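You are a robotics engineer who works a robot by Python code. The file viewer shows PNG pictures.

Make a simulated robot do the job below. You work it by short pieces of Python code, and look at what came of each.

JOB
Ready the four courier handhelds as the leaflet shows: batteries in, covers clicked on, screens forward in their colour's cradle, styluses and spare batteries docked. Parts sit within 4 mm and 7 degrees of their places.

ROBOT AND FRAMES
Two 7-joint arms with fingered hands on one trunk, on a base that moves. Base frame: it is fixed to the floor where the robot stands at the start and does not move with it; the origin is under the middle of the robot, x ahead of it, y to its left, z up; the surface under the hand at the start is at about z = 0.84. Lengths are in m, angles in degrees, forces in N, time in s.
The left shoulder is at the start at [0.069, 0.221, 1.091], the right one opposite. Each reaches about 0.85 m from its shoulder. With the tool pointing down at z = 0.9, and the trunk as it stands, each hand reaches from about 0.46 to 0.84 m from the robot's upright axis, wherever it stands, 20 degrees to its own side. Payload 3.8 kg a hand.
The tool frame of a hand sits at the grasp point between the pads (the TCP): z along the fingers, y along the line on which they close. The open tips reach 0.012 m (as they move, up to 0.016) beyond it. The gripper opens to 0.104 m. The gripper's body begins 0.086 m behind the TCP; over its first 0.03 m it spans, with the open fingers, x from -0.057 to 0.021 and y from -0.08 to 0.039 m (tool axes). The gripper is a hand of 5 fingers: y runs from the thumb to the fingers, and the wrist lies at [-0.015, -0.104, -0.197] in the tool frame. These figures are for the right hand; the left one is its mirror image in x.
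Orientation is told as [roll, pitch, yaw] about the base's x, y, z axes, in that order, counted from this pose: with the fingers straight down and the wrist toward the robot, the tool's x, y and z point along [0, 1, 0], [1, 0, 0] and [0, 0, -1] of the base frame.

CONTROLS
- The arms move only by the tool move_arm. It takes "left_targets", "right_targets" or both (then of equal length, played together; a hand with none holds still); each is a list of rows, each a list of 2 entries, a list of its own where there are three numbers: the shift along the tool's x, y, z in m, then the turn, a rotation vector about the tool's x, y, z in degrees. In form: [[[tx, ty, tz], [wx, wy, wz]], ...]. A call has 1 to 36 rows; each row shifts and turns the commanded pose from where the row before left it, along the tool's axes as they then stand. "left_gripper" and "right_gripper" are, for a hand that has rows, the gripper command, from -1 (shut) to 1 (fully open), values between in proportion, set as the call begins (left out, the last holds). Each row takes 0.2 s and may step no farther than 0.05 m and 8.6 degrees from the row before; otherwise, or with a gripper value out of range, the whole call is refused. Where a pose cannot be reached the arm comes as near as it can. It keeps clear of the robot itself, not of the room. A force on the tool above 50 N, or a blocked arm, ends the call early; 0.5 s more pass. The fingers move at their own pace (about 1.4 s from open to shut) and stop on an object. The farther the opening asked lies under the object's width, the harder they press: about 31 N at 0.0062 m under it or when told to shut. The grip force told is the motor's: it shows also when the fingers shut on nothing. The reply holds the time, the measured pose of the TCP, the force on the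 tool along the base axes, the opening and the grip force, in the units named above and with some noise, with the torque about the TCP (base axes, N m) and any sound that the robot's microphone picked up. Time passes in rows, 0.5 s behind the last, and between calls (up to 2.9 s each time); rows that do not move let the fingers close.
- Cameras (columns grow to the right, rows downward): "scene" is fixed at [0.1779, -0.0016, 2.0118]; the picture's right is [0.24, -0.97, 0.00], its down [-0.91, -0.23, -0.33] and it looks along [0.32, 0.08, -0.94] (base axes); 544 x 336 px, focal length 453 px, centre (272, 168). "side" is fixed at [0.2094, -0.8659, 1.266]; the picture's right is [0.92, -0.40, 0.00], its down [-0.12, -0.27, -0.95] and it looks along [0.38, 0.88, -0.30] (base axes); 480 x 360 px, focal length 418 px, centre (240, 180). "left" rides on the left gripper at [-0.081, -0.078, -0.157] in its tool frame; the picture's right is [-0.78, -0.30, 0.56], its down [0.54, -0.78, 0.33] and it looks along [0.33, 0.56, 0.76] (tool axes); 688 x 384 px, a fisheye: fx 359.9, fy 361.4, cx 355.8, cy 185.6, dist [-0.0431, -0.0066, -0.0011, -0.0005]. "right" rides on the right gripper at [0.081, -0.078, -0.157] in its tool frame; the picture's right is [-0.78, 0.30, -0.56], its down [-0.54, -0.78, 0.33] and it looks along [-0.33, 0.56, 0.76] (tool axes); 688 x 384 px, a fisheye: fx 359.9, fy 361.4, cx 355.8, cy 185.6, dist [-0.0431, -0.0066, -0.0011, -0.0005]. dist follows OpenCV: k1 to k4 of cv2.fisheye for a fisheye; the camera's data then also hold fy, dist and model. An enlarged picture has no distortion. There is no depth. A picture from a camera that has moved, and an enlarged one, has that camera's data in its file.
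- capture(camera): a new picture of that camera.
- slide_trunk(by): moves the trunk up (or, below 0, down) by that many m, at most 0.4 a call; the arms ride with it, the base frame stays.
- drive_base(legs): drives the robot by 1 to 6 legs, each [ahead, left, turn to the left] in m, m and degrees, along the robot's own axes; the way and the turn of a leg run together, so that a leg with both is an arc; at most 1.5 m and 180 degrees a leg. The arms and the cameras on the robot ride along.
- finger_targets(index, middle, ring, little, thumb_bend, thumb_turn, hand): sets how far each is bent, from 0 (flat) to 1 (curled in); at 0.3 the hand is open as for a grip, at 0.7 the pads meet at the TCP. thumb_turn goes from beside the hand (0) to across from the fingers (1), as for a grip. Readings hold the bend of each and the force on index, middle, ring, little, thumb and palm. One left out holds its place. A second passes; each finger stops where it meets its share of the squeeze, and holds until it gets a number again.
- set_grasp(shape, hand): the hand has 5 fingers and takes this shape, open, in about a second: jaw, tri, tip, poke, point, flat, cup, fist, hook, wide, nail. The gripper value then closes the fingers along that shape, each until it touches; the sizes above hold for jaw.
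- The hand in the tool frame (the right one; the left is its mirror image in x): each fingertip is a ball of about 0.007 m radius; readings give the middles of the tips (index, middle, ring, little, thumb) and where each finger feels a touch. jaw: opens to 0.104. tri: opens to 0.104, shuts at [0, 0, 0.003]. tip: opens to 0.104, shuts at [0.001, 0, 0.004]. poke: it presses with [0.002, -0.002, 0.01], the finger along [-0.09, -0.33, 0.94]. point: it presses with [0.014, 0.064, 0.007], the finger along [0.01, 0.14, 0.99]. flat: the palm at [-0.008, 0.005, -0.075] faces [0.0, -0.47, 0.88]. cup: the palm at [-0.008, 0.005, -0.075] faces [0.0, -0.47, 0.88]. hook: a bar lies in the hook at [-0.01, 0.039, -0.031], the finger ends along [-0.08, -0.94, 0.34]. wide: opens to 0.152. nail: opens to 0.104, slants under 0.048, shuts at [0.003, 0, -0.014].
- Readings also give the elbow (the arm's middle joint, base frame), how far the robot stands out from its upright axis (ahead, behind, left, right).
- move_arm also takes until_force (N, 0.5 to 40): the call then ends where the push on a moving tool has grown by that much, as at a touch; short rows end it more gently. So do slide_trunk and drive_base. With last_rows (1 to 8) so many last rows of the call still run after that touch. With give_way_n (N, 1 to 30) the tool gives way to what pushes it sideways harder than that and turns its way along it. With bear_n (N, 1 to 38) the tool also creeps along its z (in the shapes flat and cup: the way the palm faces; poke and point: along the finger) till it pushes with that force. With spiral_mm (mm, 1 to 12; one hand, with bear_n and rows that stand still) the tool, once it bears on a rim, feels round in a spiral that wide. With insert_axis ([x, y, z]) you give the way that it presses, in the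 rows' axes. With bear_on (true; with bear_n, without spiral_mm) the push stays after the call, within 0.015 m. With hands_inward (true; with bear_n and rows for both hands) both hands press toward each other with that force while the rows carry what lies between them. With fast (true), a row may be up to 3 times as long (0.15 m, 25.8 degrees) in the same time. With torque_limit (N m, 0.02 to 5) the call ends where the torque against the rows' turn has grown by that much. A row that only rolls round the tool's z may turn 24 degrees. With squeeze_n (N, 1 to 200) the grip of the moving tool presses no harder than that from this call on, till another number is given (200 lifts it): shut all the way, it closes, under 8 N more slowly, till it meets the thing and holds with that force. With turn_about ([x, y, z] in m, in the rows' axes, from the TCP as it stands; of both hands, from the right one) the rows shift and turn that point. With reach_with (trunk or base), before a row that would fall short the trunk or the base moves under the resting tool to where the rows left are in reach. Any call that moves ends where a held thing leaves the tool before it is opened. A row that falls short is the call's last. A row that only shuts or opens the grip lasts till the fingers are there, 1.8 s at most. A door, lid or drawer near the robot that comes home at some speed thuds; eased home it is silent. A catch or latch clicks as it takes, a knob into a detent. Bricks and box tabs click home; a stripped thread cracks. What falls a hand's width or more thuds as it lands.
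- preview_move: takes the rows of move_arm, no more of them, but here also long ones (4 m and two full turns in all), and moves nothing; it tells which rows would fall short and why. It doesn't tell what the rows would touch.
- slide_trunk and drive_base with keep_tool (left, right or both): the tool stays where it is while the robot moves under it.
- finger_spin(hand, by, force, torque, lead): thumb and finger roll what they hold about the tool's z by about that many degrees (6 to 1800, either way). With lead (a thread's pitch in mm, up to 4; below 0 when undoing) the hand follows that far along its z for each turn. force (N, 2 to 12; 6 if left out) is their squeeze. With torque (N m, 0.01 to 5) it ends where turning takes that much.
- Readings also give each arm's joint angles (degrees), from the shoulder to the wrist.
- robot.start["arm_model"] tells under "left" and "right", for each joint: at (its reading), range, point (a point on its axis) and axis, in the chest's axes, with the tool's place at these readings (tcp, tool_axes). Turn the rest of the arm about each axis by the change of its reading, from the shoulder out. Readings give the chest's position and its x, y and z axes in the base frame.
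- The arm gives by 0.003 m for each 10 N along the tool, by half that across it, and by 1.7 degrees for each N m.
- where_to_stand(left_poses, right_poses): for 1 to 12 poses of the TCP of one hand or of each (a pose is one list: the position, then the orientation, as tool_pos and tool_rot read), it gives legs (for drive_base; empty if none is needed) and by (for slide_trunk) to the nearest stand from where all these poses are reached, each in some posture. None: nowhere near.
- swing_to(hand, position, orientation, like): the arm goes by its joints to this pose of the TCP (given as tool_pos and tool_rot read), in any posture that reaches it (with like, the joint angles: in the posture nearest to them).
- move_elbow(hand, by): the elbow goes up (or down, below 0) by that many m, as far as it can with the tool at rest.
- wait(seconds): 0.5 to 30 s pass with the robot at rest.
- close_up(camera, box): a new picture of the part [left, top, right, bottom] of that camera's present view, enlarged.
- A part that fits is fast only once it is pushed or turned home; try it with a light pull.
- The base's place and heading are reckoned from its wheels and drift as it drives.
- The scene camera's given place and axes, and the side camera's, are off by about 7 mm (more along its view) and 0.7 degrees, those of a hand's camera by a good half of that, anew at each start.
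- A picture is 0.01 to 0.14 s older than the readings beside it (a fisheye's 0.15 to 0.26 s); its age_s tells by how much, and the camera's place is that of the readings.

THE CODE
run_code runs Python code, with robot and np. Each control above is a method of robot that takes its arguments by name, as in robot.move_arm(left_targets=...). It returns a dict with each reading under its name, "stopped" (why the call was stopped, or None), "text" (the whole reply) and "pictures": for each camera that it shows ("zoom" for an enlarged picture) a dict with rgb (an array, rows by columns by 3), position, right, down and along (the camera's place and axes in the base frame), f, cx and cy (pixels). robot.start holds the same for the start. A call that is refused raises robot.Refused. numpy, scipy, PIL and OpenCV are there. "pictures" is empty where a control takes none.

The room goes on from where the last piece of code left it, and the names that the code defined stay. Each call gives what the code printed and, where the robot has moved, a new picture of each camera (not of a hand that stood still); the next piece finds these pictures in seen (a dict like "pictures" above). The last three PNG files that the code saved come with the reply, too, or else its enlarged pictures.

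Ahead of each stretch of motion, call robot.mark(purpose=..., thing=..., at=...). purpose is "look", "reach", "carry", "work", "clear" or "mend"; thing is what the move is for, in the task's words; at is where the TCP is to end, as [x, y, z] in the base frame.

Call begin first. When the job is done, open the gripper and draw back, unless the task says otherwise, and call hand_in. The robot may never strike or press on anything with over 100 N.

Request:
begin()

```text
The code runs in /workdir/runs/start0.
clock: 0.0
left_tool_pos: [0.3652, 0.4027, 1.1311]
left_tool_rot: [0.0, 0.0, 0.0]
left_contact_force: [0.0, -0.1, 0.5]
left_wrist_torque: [-0.01, 0.03, -0.01]
left_width: 0.1038
left_grasp_force: 0.0
left_shape: jaw
left_bend: [0.3, 0.3, 0.3, 0.3, 0.3, 0.97]
left_finger forces: [0.0, 0.0, 0.0, 0.0, 0.1, 0.0]
left_fingertips: [[-0.0054, 0.0576, 0.0026], [0.0108, 0.0593, 0.0043], [0.0279, 0.0606, 0.0006], [0.0438, 0.0563, -0.0196], [0.0006, -0.059, 0.0026]]
left_joint angles: [22.8, 78.4, 44.8, 120.0, 90.0, -111.0, 23.2]
left_elbow: [0.0971, 0.5111, 1.0585]
right_tool_pos: [0.5076, 0.0293, 1.1627]
right_tool_rot: [0.0, 0.0, 0.1]
right_contact_force: [-0.2, -0.3, 0.2]
right_wrist_torque: [-0.01, 0.01, 0.0]
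right_width: 0.1035
right_grasp_force: 0.1
right_shape: jaw
right_bend: [0.3, 0.3, 0.3, 0.3, 0.3, 0.97]
right_finger forces: [0.1, 0.0, 0.0, 0.0, 0.0, 0.0]
right_fingertips: [[0.0056, 0.0585, 0.0025], [-0.0112, 0.0592, 0.0038], [-0.0284, 0.0588, -0.0002], [-0.0428, 0.057, -0.0192], [0.0004, -0.0583, 0.0018]]
right_joint angles: [119.4, 13.5, -64.2, 87.8, -110.9, 109.1, -113.6]
right_elbow: [0.3411, -0.2647, 1.1945]
trunk travel left (down, up): [-0.175, 0.281]
robot x, y, heading: [-0.0005, -0.0004, -0.1]
stands out: [0.584, 0.316, 0.579, 0.336]
chest position: [0.0297, -0.0004, 1.0982]
chest axes: [[0.9785, 0.0, -0.2062], [0.0, 1.0, -0.0001], [0.2062, 0.0001, 0.9785]]
at 0 s; pictures: scene, right, left, side
```

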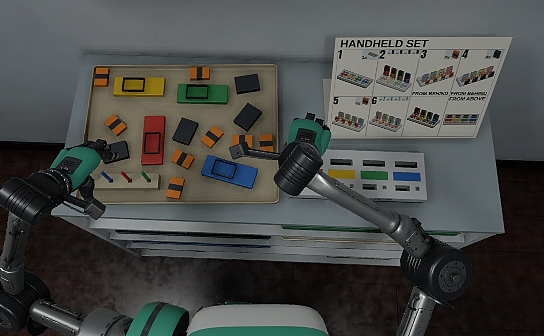

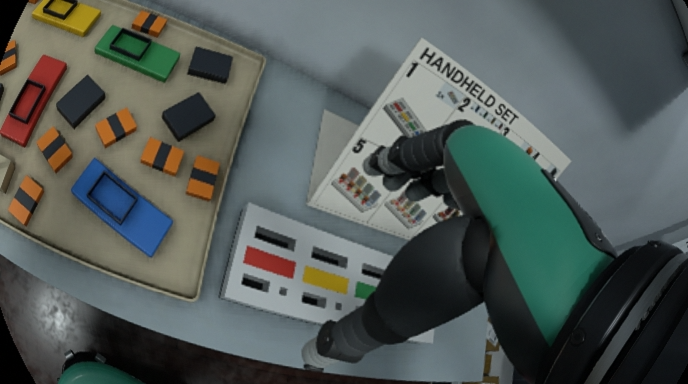

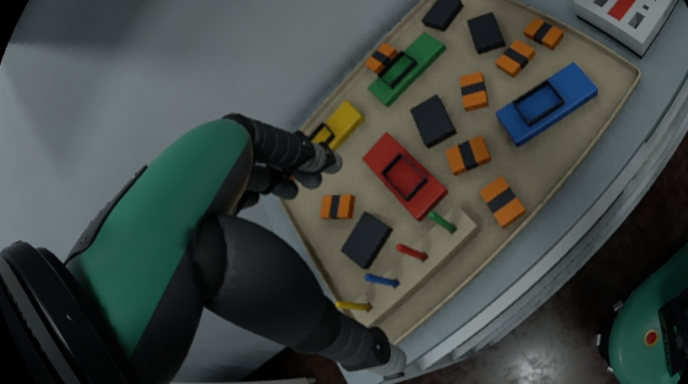

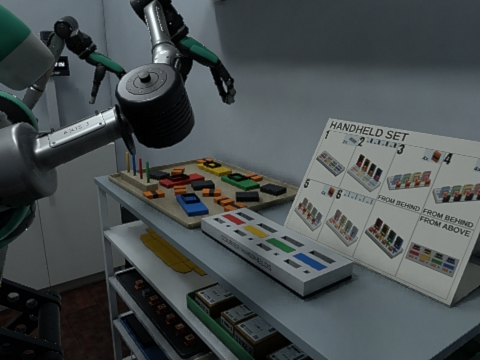

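```python
from PIL import Image
import cv2
def save(p,name):
    Image.fromarray(np.asarray(p['rgb']).astype(np.uint8)).save(name)
r=robot.close_up(camera='scene',box=[320,30,520,145]); p=r['pictures']['zoom']; print(p['rgb'].shape); save(p,'a.png')
r=robot.close_up(camera='side',box=[280,110,480,310]); p=r['pictures']['zoom']; print(p['rgb'].shape); save(p,'b.png')
r=robot.close_up(camera='scene',box=[70,50,290,210]); p=r['pictures']['zoom']; print(p['rgb'].shape); save(p,'c.png')
print(r['text'])
print(robot.start.keys())
print(robot.start['arm_model'])
```

```text
(336, 544, 3)
(360, 480, 3)
(336, 544, 3)
2.10 times; it has an f, cx and cy of its own
dict_keys(['stopped', 'text', 'clock', 'left_tool_pos', 'left_tool_rot', 'left_contact_force', 'left_wrist_torque', 'left_width', 'left_grasp_force', 'left_shape', 'left_bend', 'left_finger forces', 'left_fingertips', 'left_joint angles', 'left_elbow', 'right_tool_pos', 'right_tool_rot', 'right_contact_force', 'right_wrist_torque', 'right_width', 'right_grasp_force', 'right_shape', 'right_bend', 'right_finger forces', 'right_fingertips', 'right_joint angles', 'right_elbow', 'trunk travel left (down, up)', 'robot x, y, heading', 'stands out', 'chest position', 'chest axes', 'pictures', 'arm_model'])
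{'left': {'at': [22.85, 78.45, 44.82, 120.0, 89.95, -110.95, 23.18], 'range': [[-66.0, 170.0], [-23.0, 147.0], [-147.0, 147.0], [2.0, 144.0], [-164.0, 164.0], [-115.0, 115.0], [-172.0, 172.0]], 'point': [[0.0397, 0.1519, 0.0002], [0.0397, 0.221, 0.0002], [0.0465, 0.3068, -0.0159], [0.0738, 0.5112, -0.0266], [0.1124, 0.4998, 0.0747], [0.1781, 0.4178, 0.2714], [0.2196, 0.4178, 0.2352]], 'axis': [[0.0, -1.0, -0.0001], [0.9214, 0.0, 0.3885], [-0.0778, -0.9798, 0.1844], [0.9195, -0.142, -0.3665], [-0.2947, 0.3678, -0.882], [-0.2592, -0.9191, -0.2966], [-0.7535, 0.0004, 0.6574]], 'slides': [False, False, False, False, False, False, False], 'tcp': [0.321, 0.4027, 0.0999], 'tool_axes': [[0.0005, 1.0, 0.0001], [0.9785, -0.0005, 0.2062], [0.2062, 0.0, -0.9785]]}, 'right': {'at': [119.41, 13.49, -64.18, 87.81, -110.86, 109.14, -113.58], 'range': [[-66.0, 170.0], [-23.0, 147.0], [-147.0, 147.0], [2.0, 144.0], [-164.0, 164.0], [-115.0, 115.0], [-172.0, 172.0]], 'point': [[0.0397, -0.1522, 0.0002], [0.0397, -0.2212, 0.0002], [0.1139, -0.2417, 0.042], [0.2861, -0.2635, 0.154], [0.3113, -0.1805, 0.2201], [0.3116, 0.0126, 0.3317], [0.353, 0.0126, 0.2955]], 'axis': [[0.0, -1.0, -0.0001], [0.4913, 0.0001, -0.871], [0.847, -0.2333, 0.4777], [-0.5308, -0.4236, 0.7341], [0.0013, 0.8658, 0.5005], [-0.6029, 0.4, -0.6903], [0.7533, 0.0003, -0.6577]], 'slides': [False, False, False, False, False, False, False], 'tcp': [0.4544, 0.0276, 0.1602], 'tool_axes': [[-0.0003, 1.0, 0.0002], [0.9786, 0.0002, 0.2058], [0.2058, 0.0002, -0.9786]]}}
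at 0 s; pictures: a.png, b.png, c.png
```

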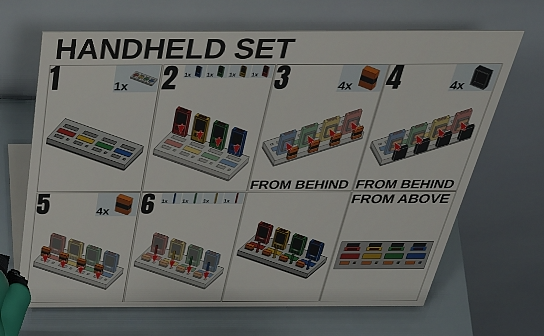

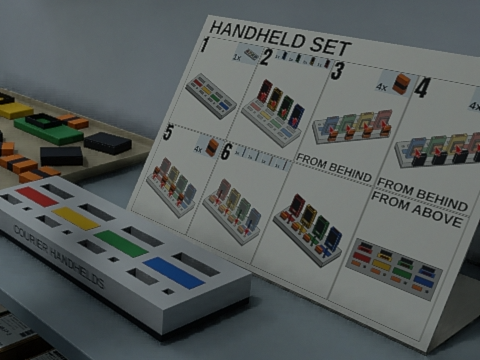

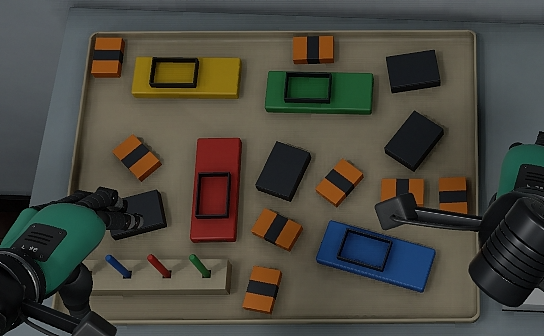

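```python
def zoom(cam,box):
    return robot.close_up(camera=cam,box=box)['pictures']['zoom']
def up(p,s=2):
    im=Image.fromarray(np.asarray(p['rgb']).astype(np.uint8)); return im.resize((im.width*s,im.height*s),Image.LANCZOS)
up(zoom('scene',[332,48,422,104])).save('a.png')
up(zoom('scene',[412,48,502,104])).save('b.png')
up(zoom('scene',[326,94,416,150])).save('c.png')
```

```text
at 0 s; pictures: a.png, b.png, c.png
```

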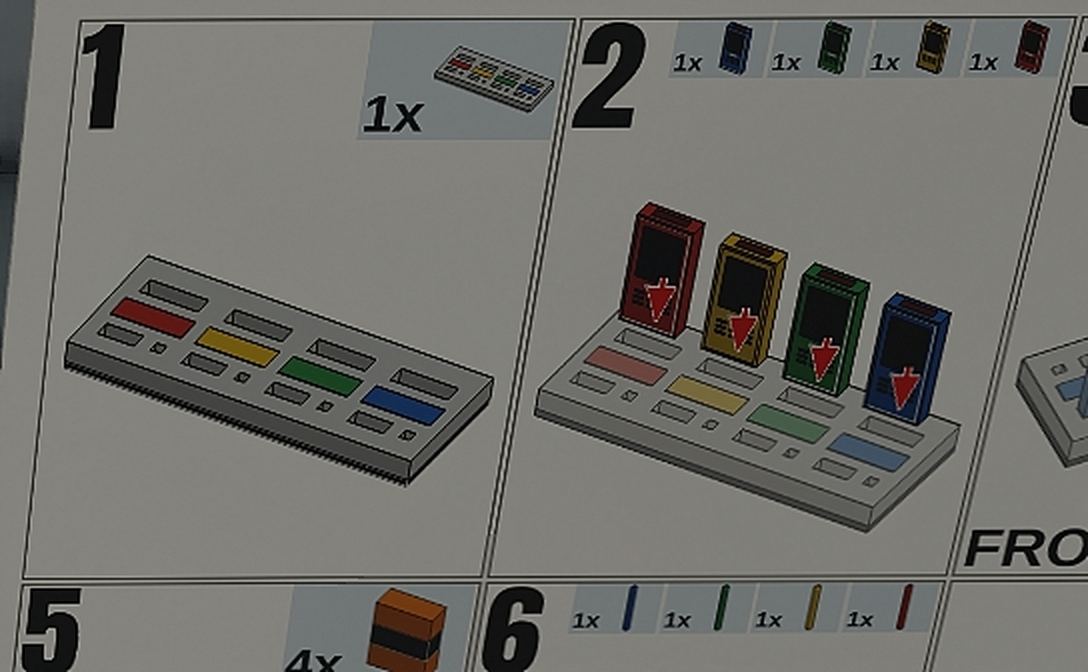

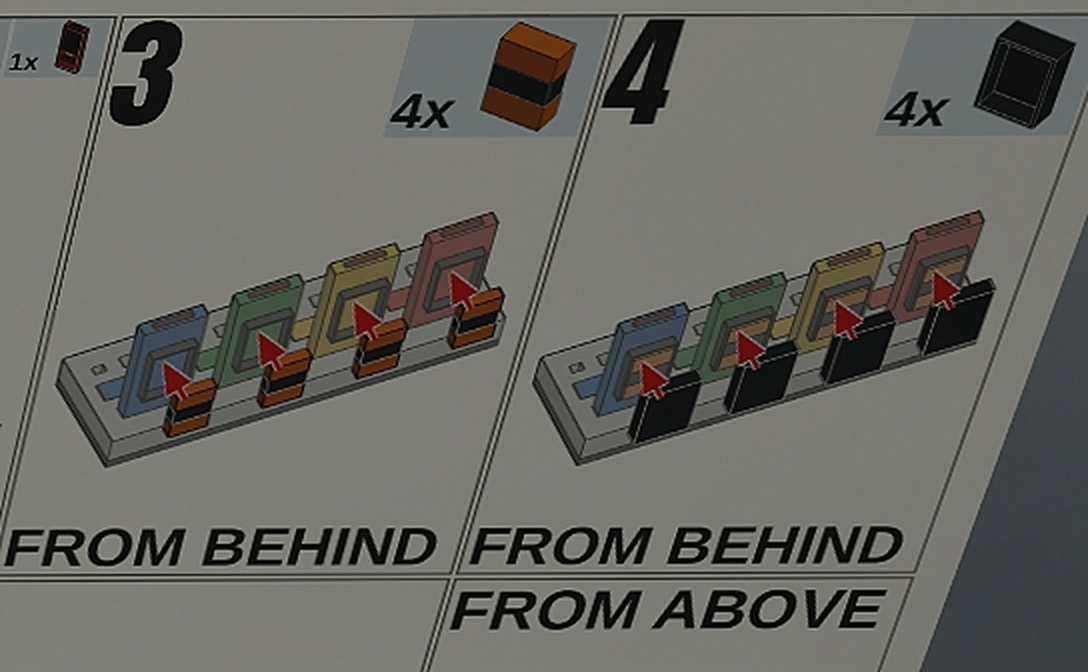

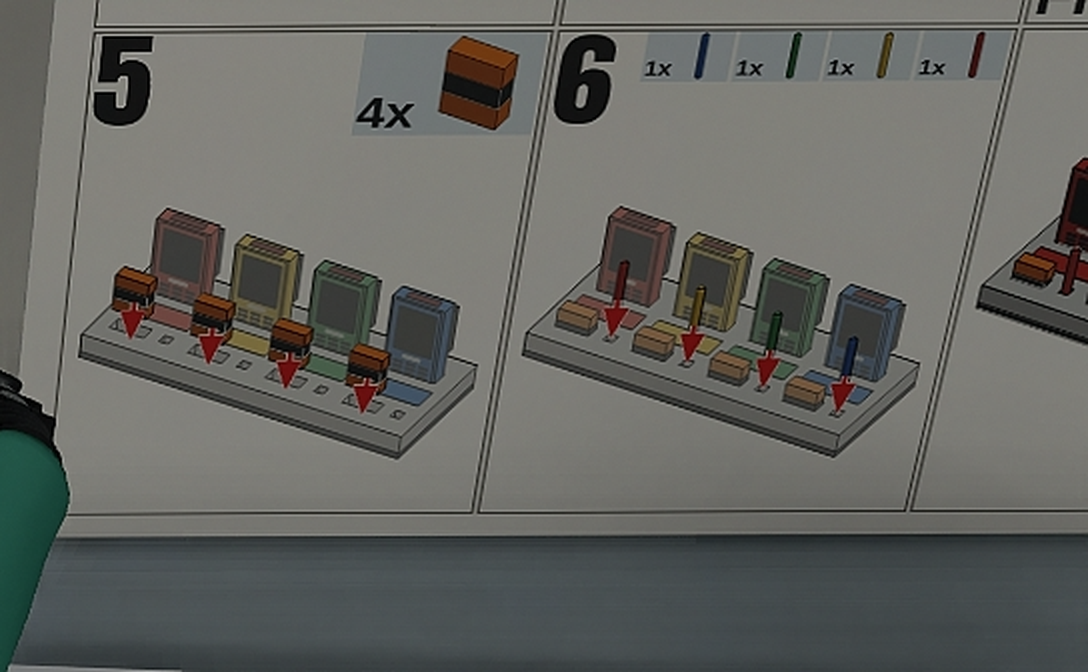

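```python
up(zoom('scene',[400,94,490,150])).save('a.png')
up(zoom('side',[380,140,480,215])).save('b.png')
up(zoom('side',[355,205,475,295])).save('c.png')
```

```text
at 0 s; pictures: a.png, b.png, c.png
```

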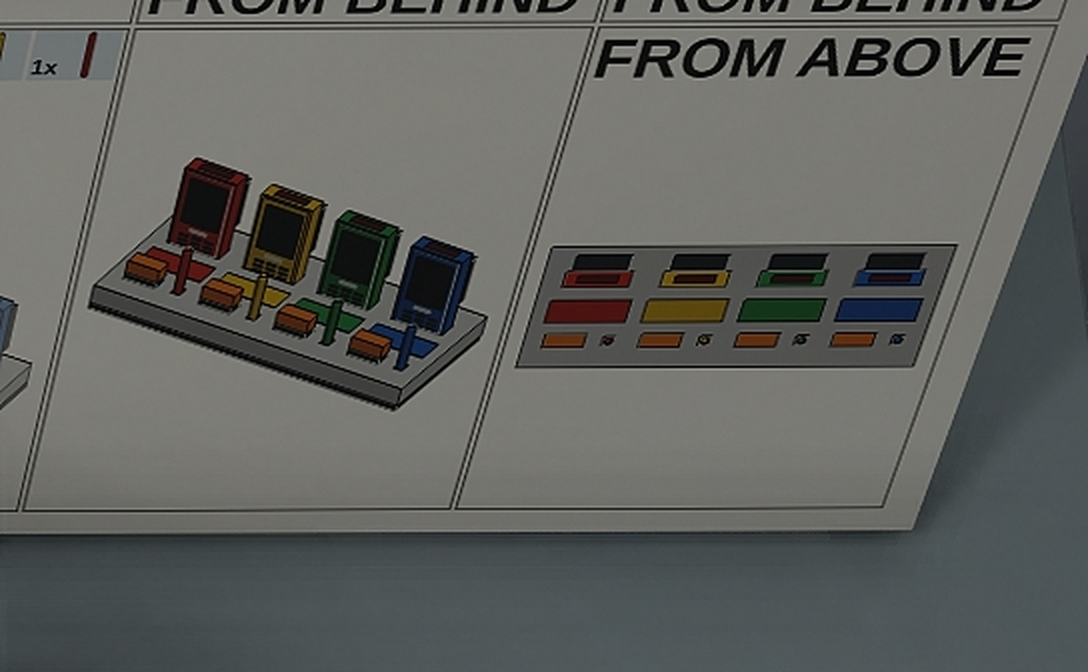

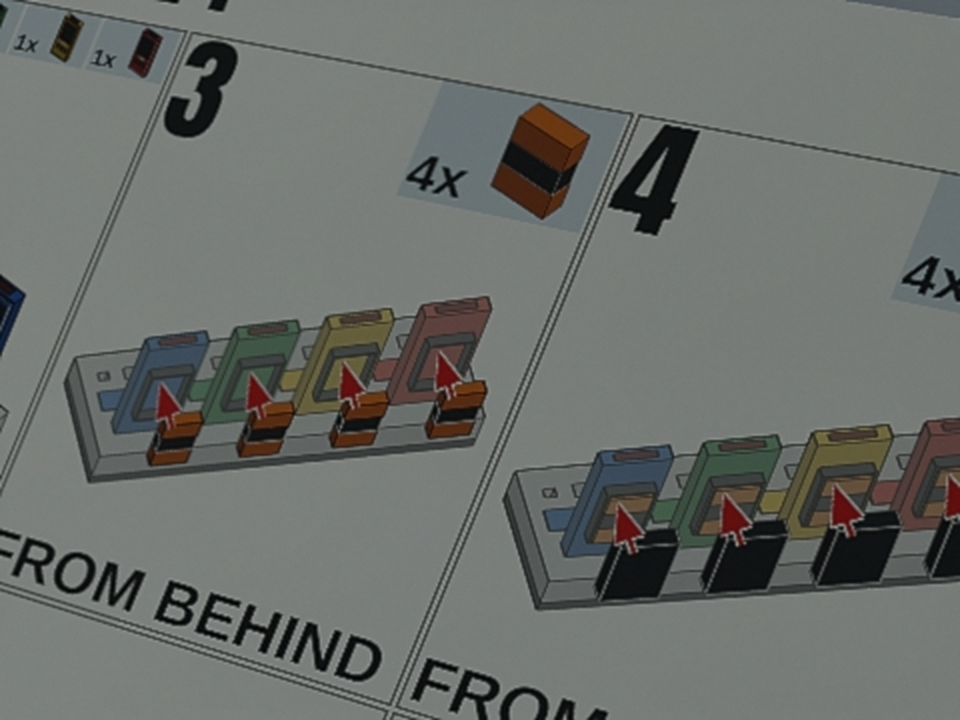

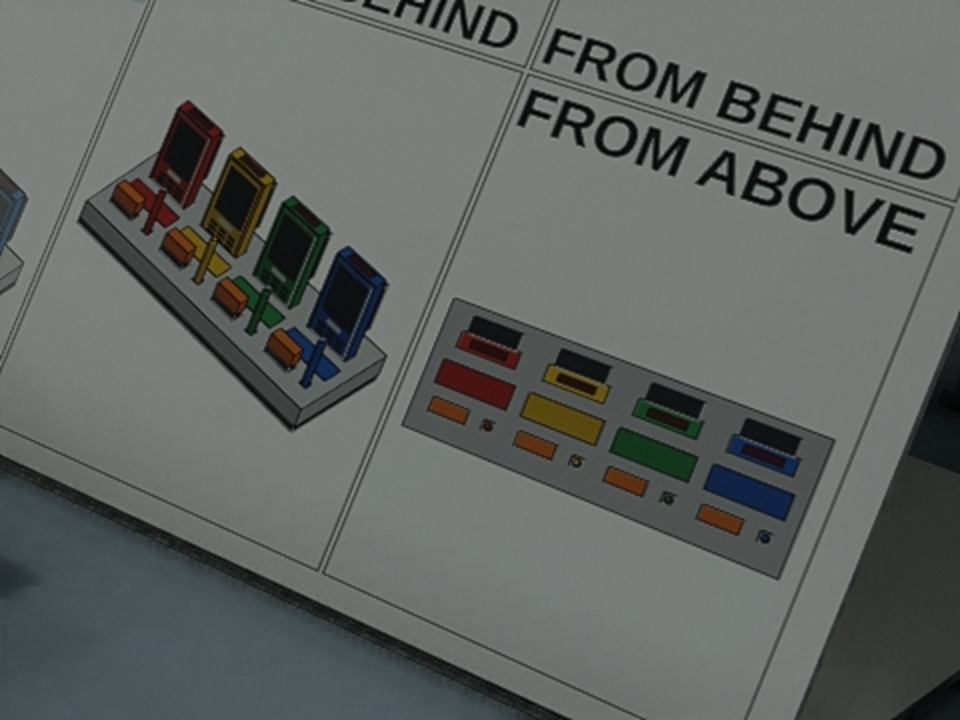

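```python
Z={}
Z['s1']=zoom('scene',[84,56,184,118]); up(Z['s1']).save('a.png')
Z['s2']=zoom('scene',[172,56,272,118]); up(Z['s2']).save('b.png')
Z['s3']=zoom('scene',[164,100,284,174]); up(Z['s3']).save('c.png')
for k in Z: print({a:b for a,b in Z[k].items() if a!='rgb'})
for k,p in robot.start['pictures'].items(): print(k,{a:b for a,b in p.items() if a!='rgb'})
```

```text
{'position': array([ 1.7790e-01, -1.6000e-03,  2.0118e+00]), 'right': array([ 0.2425, -0.9702,  0.    ]), 'down': array([-0.9149, -0.2287, -0.3326]), 'along': array([ 0.3227,  0.0807, -0.9431]), 'f': 2455.0, 'cx': 1019.9, 'cy': 607.0, 'age_s': 0.07}
{'position': array([ 1.7790e-01, -1.6000e-03,  2.0118e+00]), 'right': array([ 0.2425, -0.9702,  0.    ]), 'down': array([-0.9149, -0.2287, -0.3326]), 'along': array([ 0.3227,  0.0807, -0.9431]), 'f': 2455.0, 'cx': 543.0, 'cy': 607.0, 'age_s': 0.07}
{'position': array([ 1.7790e-01, -1.6000e-03,  2.0118e+00]), 'right': array([ 0.2425, -0.9702,  0.    ]), 'down': array([-0.9149, -0.2287, -0.3326]), 'along': array([ 0.3227,  0.0807, -0.9431]), 'f': 2053.6, 'cx': 489.6, 'cy': 308.5, 'age_s': 0.07}
scene {'position': array([ 1.7790e-01, -1.6000e-03,  2.0118e+00]), 'right': array([ 0.2425, -0.9702,  0.    ]), 'down': array([-0.9149, -0.2287, -0.3326]), 'along': array([ 0.3227,  0.0807, -0.9431]), 'f': 453.0, 'cx': 272.0, 'cy': 168.0, 'age_s': 0.07}
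right {'position': array([0.4315, 0.109 , 1.319 ]), 'right': array([ 0.2978, -0.7761,  0.5558]), 'down': array([-0.7775, -0.535 , -0.3306]), 'along': array([ 0.554 , -0.3337, -0.7628]), 'f': 359.9, 'cx': 355.8, 'cy': 185.6, 'fy': 361.4, 'dist': array([-0.0431, -0.0066, -0.0011, -0.0005]), 'model': 'fisheye', 'age_s': 0.246}
left {'position': array([0.2862, 0.3233, 1.2887]), 'right': array([-0.2968, -0.776 , -0.5566]), 'down': array([-0.7768,  0.5351, -0.3319]), 'along': array([ 0.5554,  0.3339, -0.7617]), 'f': 359.9, 'cx': 355.8, 'cy': 185.6, 'fy': 361.4, 'dist': array([-0.0431, -0.0066, -0.0011, -0.0005]), 'model': 'fisheye', 'age_s': 0.216}
side {'position': array([ 0.2094, -0.8659,  1.266 ]), 'right': array([ 0.9176, -0.3976,  0.    ]), 'down': array([-0.1186, -0.2737, -0.9545]), 'along': array([ 0.3795,  0.8758, -0.2983]), 'f': 417.5, 'cx': 240.0, 'cy': 180.0, 'age_s': 0.085}
at 0 s; pictures: a.png, b.png, c.png
```

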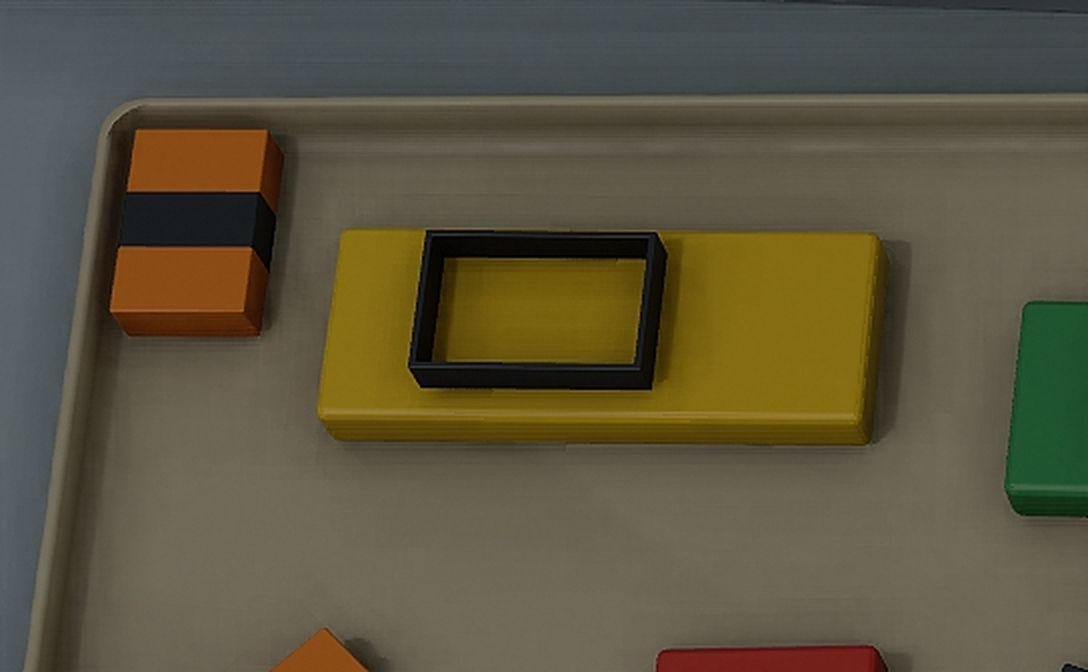

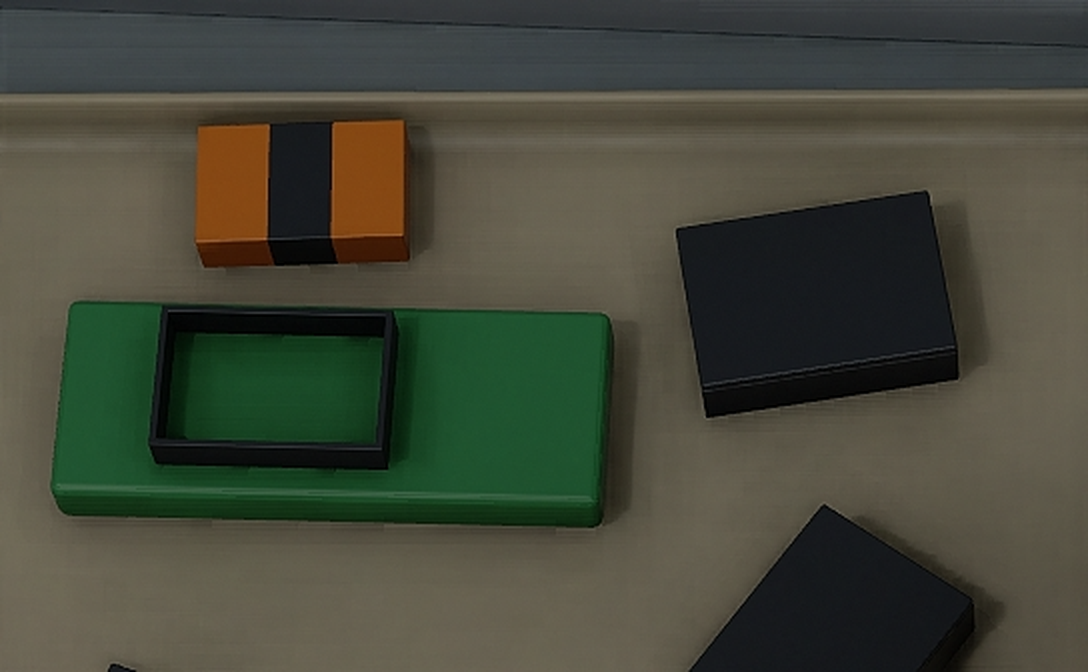

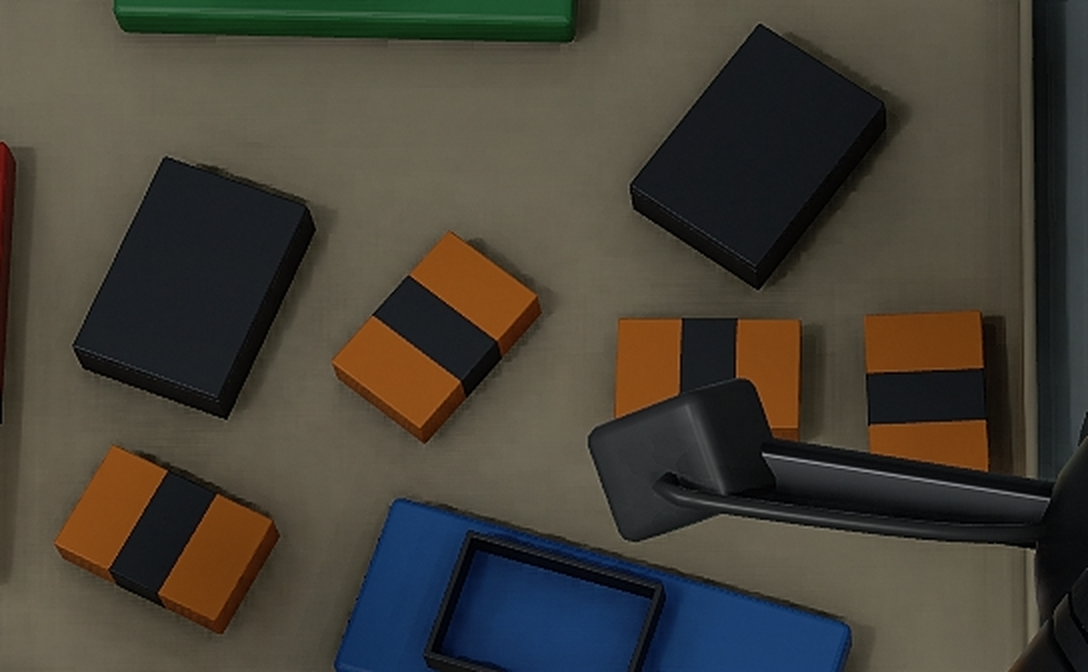

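```python
Z['s4']=zoom('scene',[84,130,204,204]); up(Z['s4']).save('a.png')
Z['s5']=zoom('scene',[280,135,440,215]); up(Z['s5']).save('b.png')
Z['d1']=zoom('side',[105,135,225,225]); up(Z['d1']).save('c.png')
```

```text
at 0 s; pictures: a.png, b.png, c.png
```

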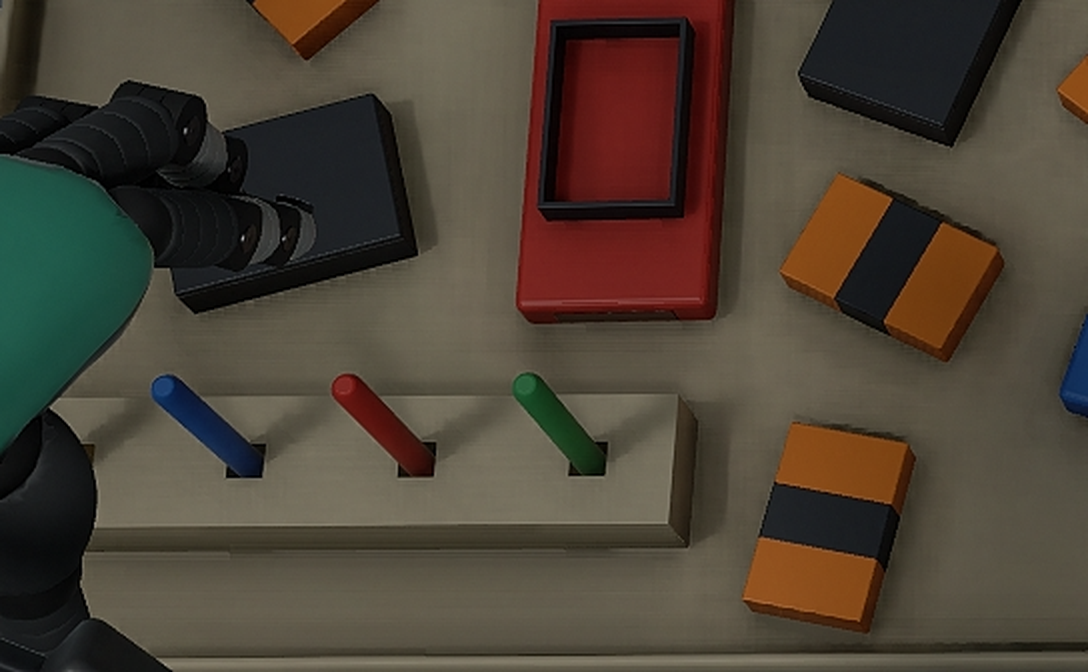

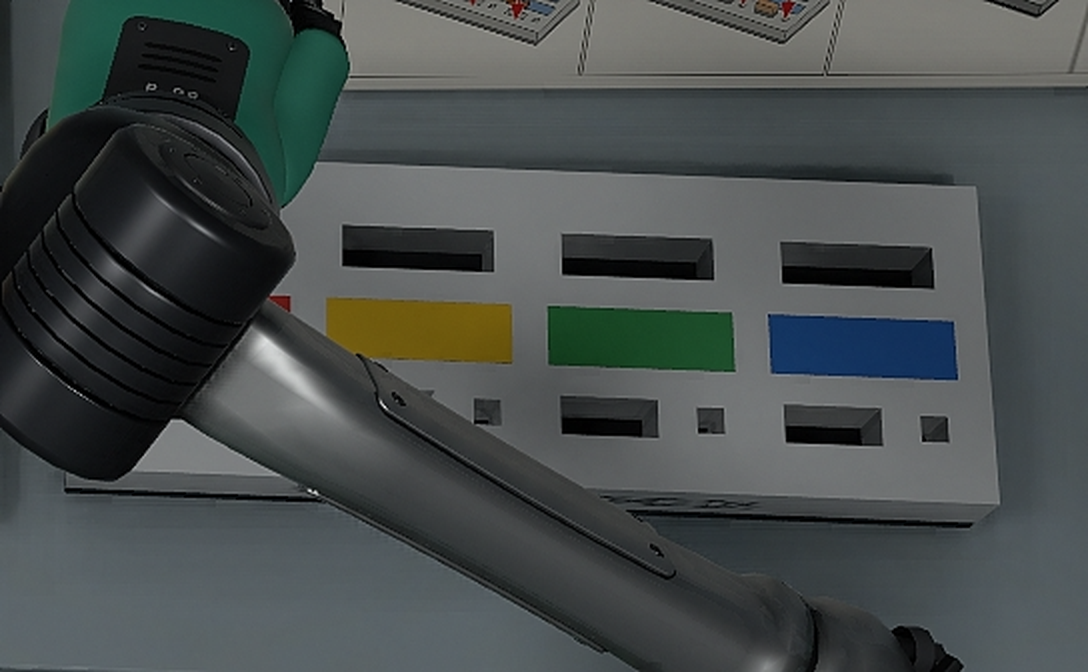

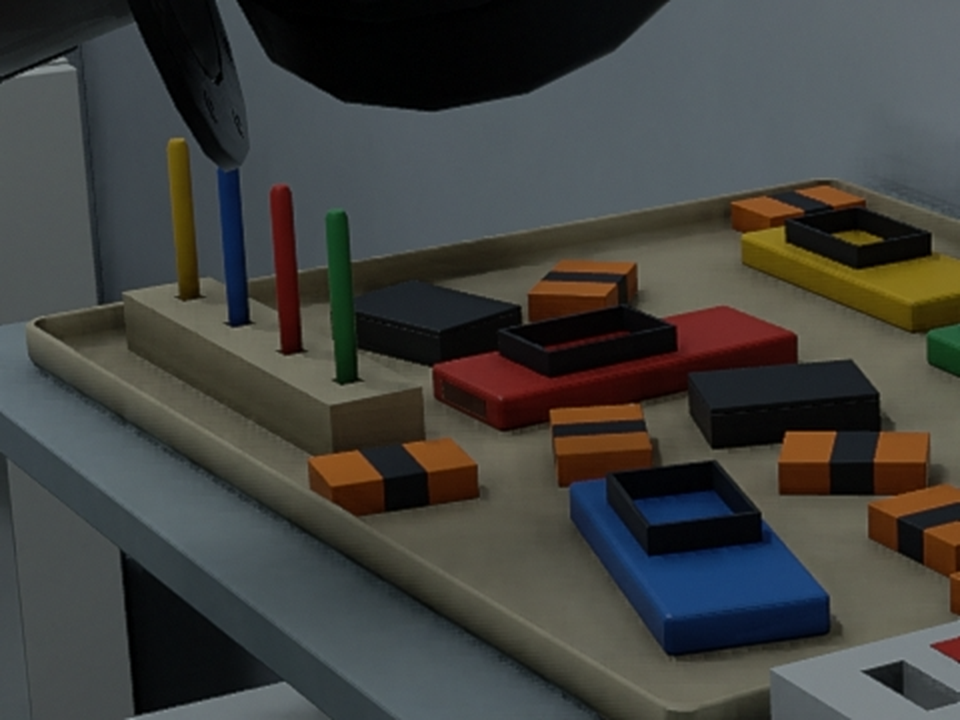

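```python
Z['d2']=zoom('side',[185,140,305,230]); up(Z['d2']).save('a.png')
Z['d3']=zoom('side',[195,190,365,310]); up(Z['d3']).save('b.png')
Z['r1']=zoom('right',[205,190,445,350]); up(Z['r1']).save('c.png')
print({a:b for a,b in Z['r1'].items() if a!='rgb'})
```

```text
{'position': array([0.4315, 0.109 , 1.319 ]), 'right': array([ 0.2978, -0.7761,  0.5558]), 'down': array([-0.7775, -0.535 , -0.3306]), 'along': array([ 0.554 , -0.3337, -0.7628]), 'f': 892.7, 'cx': 440.6, 'cy': 99.2, 'age_s': 0.246}
at 0 s; pictures: a.png, b.png, c.png
```

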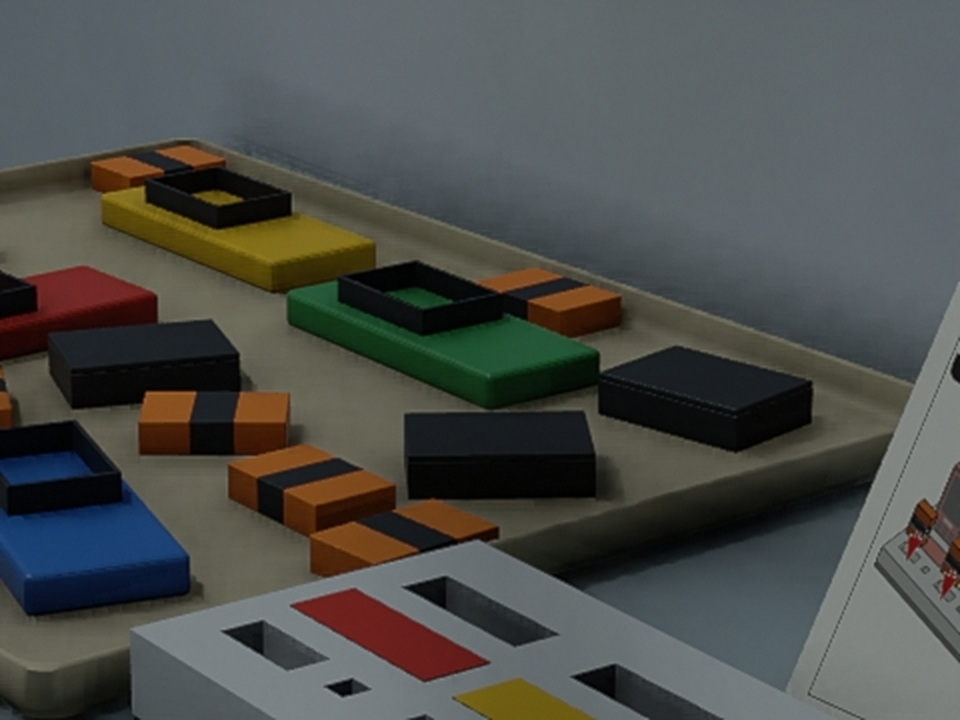

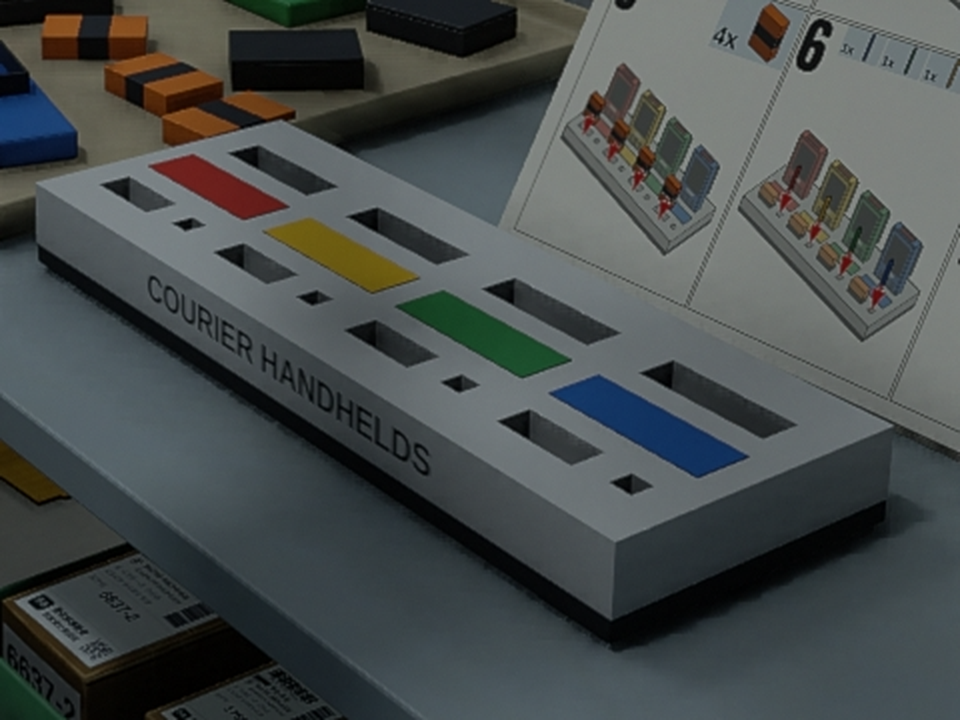

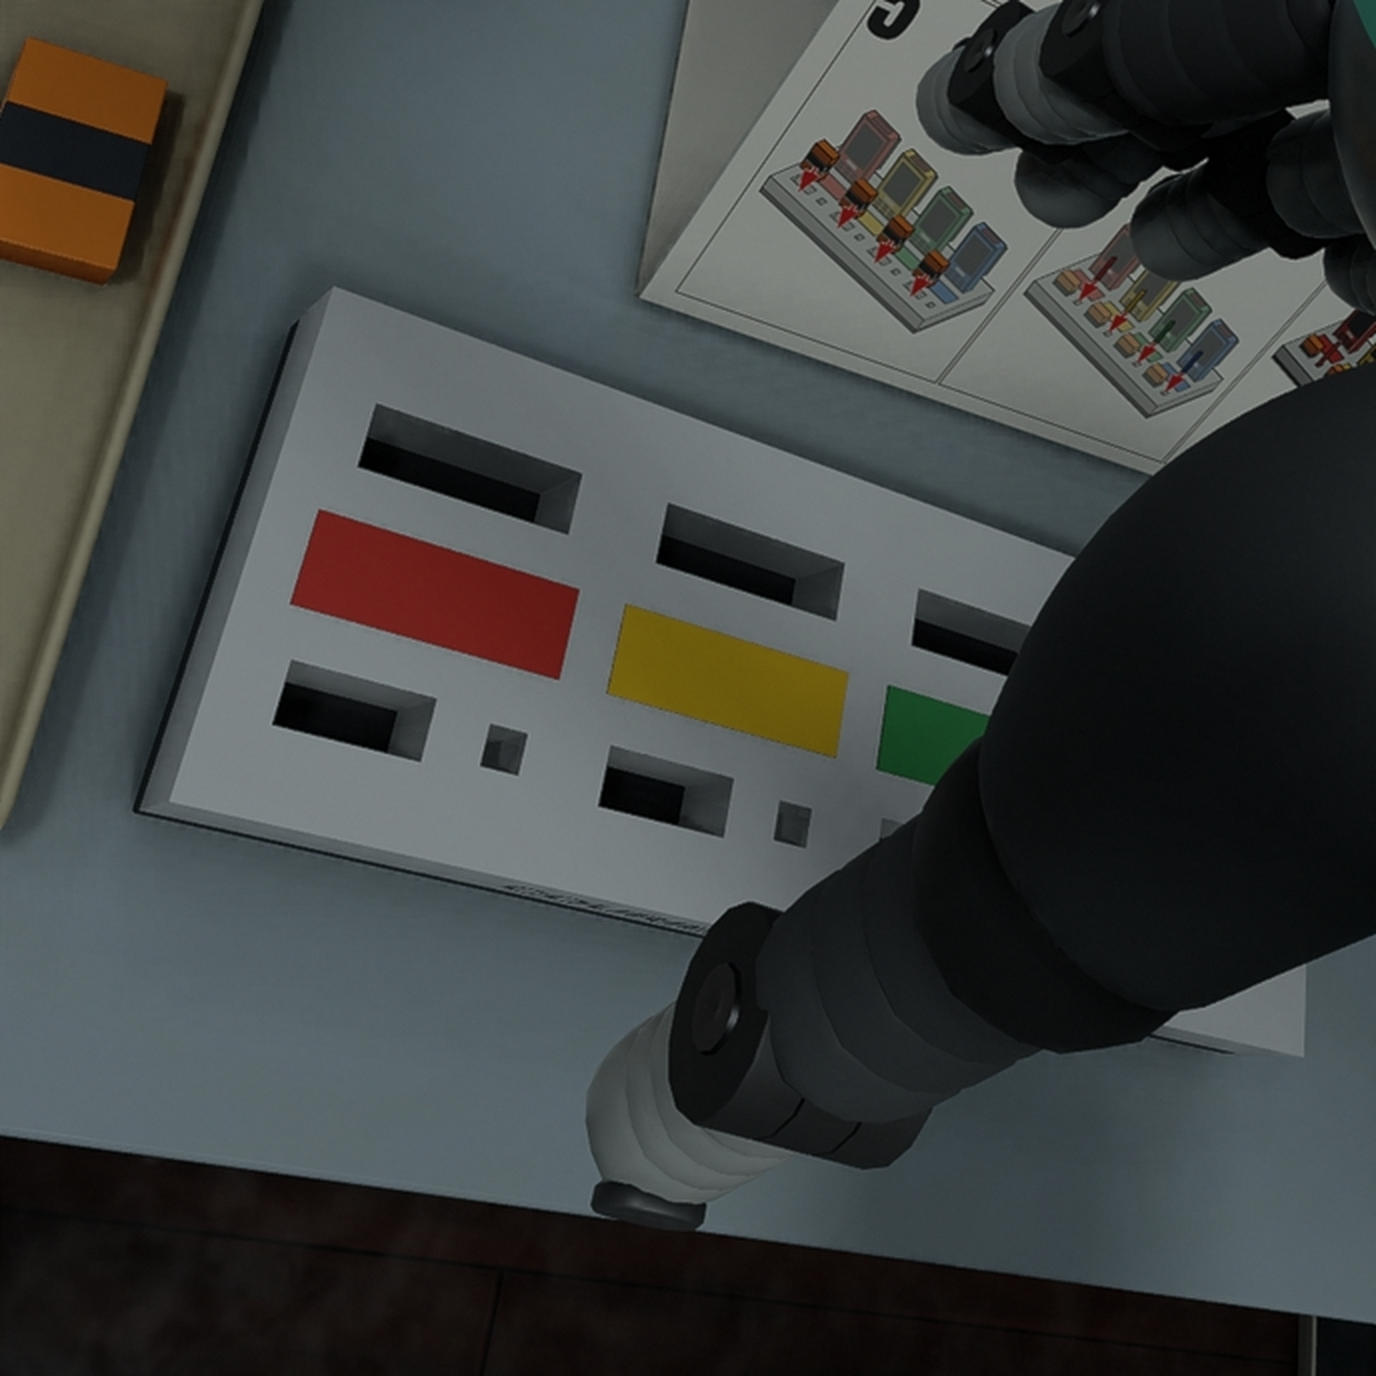

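```python
Z['r2']=zoom('right',[0,90,240,270]); up(Z['r2']).save('a.png')
Z['r3']=zoom('right',[20,0,250,150]); up(Z['r3']).save('b.png')
Z['l1']=zoom('left',[310,110,540,340]); up(Z['l1']).save('c.png')
Z['l2']=zoom('left',[360,0,620,160]); 
for k in ['r2','r3','l1','l2']: print(k,Z[k]['rgb'].shape,{a:b for a,b in Z[k].items() if a!='rgb'})
```

```text
r2 (688, 688, 3) {'position': array([0.4315, 0.109 , 1.319 ]), 'right': array([ 0.2978, -0.7761,  0.5558]), 'down': array([-0.7775, -0.535 , -0.3306]), 'along': array([ 0.554 , -0.3337, -0.7628]), 'f': 449.4, 'cx': 838.4, 'cy': 358.6, 'age_s': 0.246}
r3 (688, 688, 3) {'position': array([0.4315, 0.109 , 1.319 ]), 'right': array([ 0.2978, -0.7761,  0.5558]), 'down': array([-0.7775, -0.535 , -0.3306]), 'along': array([ 0.554 , -0.3337, -0.7628]), 'f': 336.9, 'cx': 722.3, 'cy': 722.3, 'age_s': 0.246}
l1 (688, 688, 3) {'position': array([0.2862, 0.3233, 1.2887]), 'right': array([-0.2968, -0.776 , -0.5566]), 'down': array([-0.7768,  0.5351, -0.3319]), 'along': array([ 0.5554,  0.3339, -0.7617]), 'f': 905.3, 'cx': 124.4, 'cy': 216.2, 'age_s': 0.216}
l2 (688, 688, 3) {'position': array([0.2862, 0.3233, 1.2887]), 'right': array([-0.2968, -0.776 , -0.5566]), 'down': array([-0.7768,  0.5351, -0.3319]), 'along': array([ 0.5554,  0.3339, -0.7617]), 'f': 623.4, 'cx': -7.4, 'cy': 609.2, 'age_s': 0.216}
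at 0 s; pictures: a.png, b.png, c.png
```

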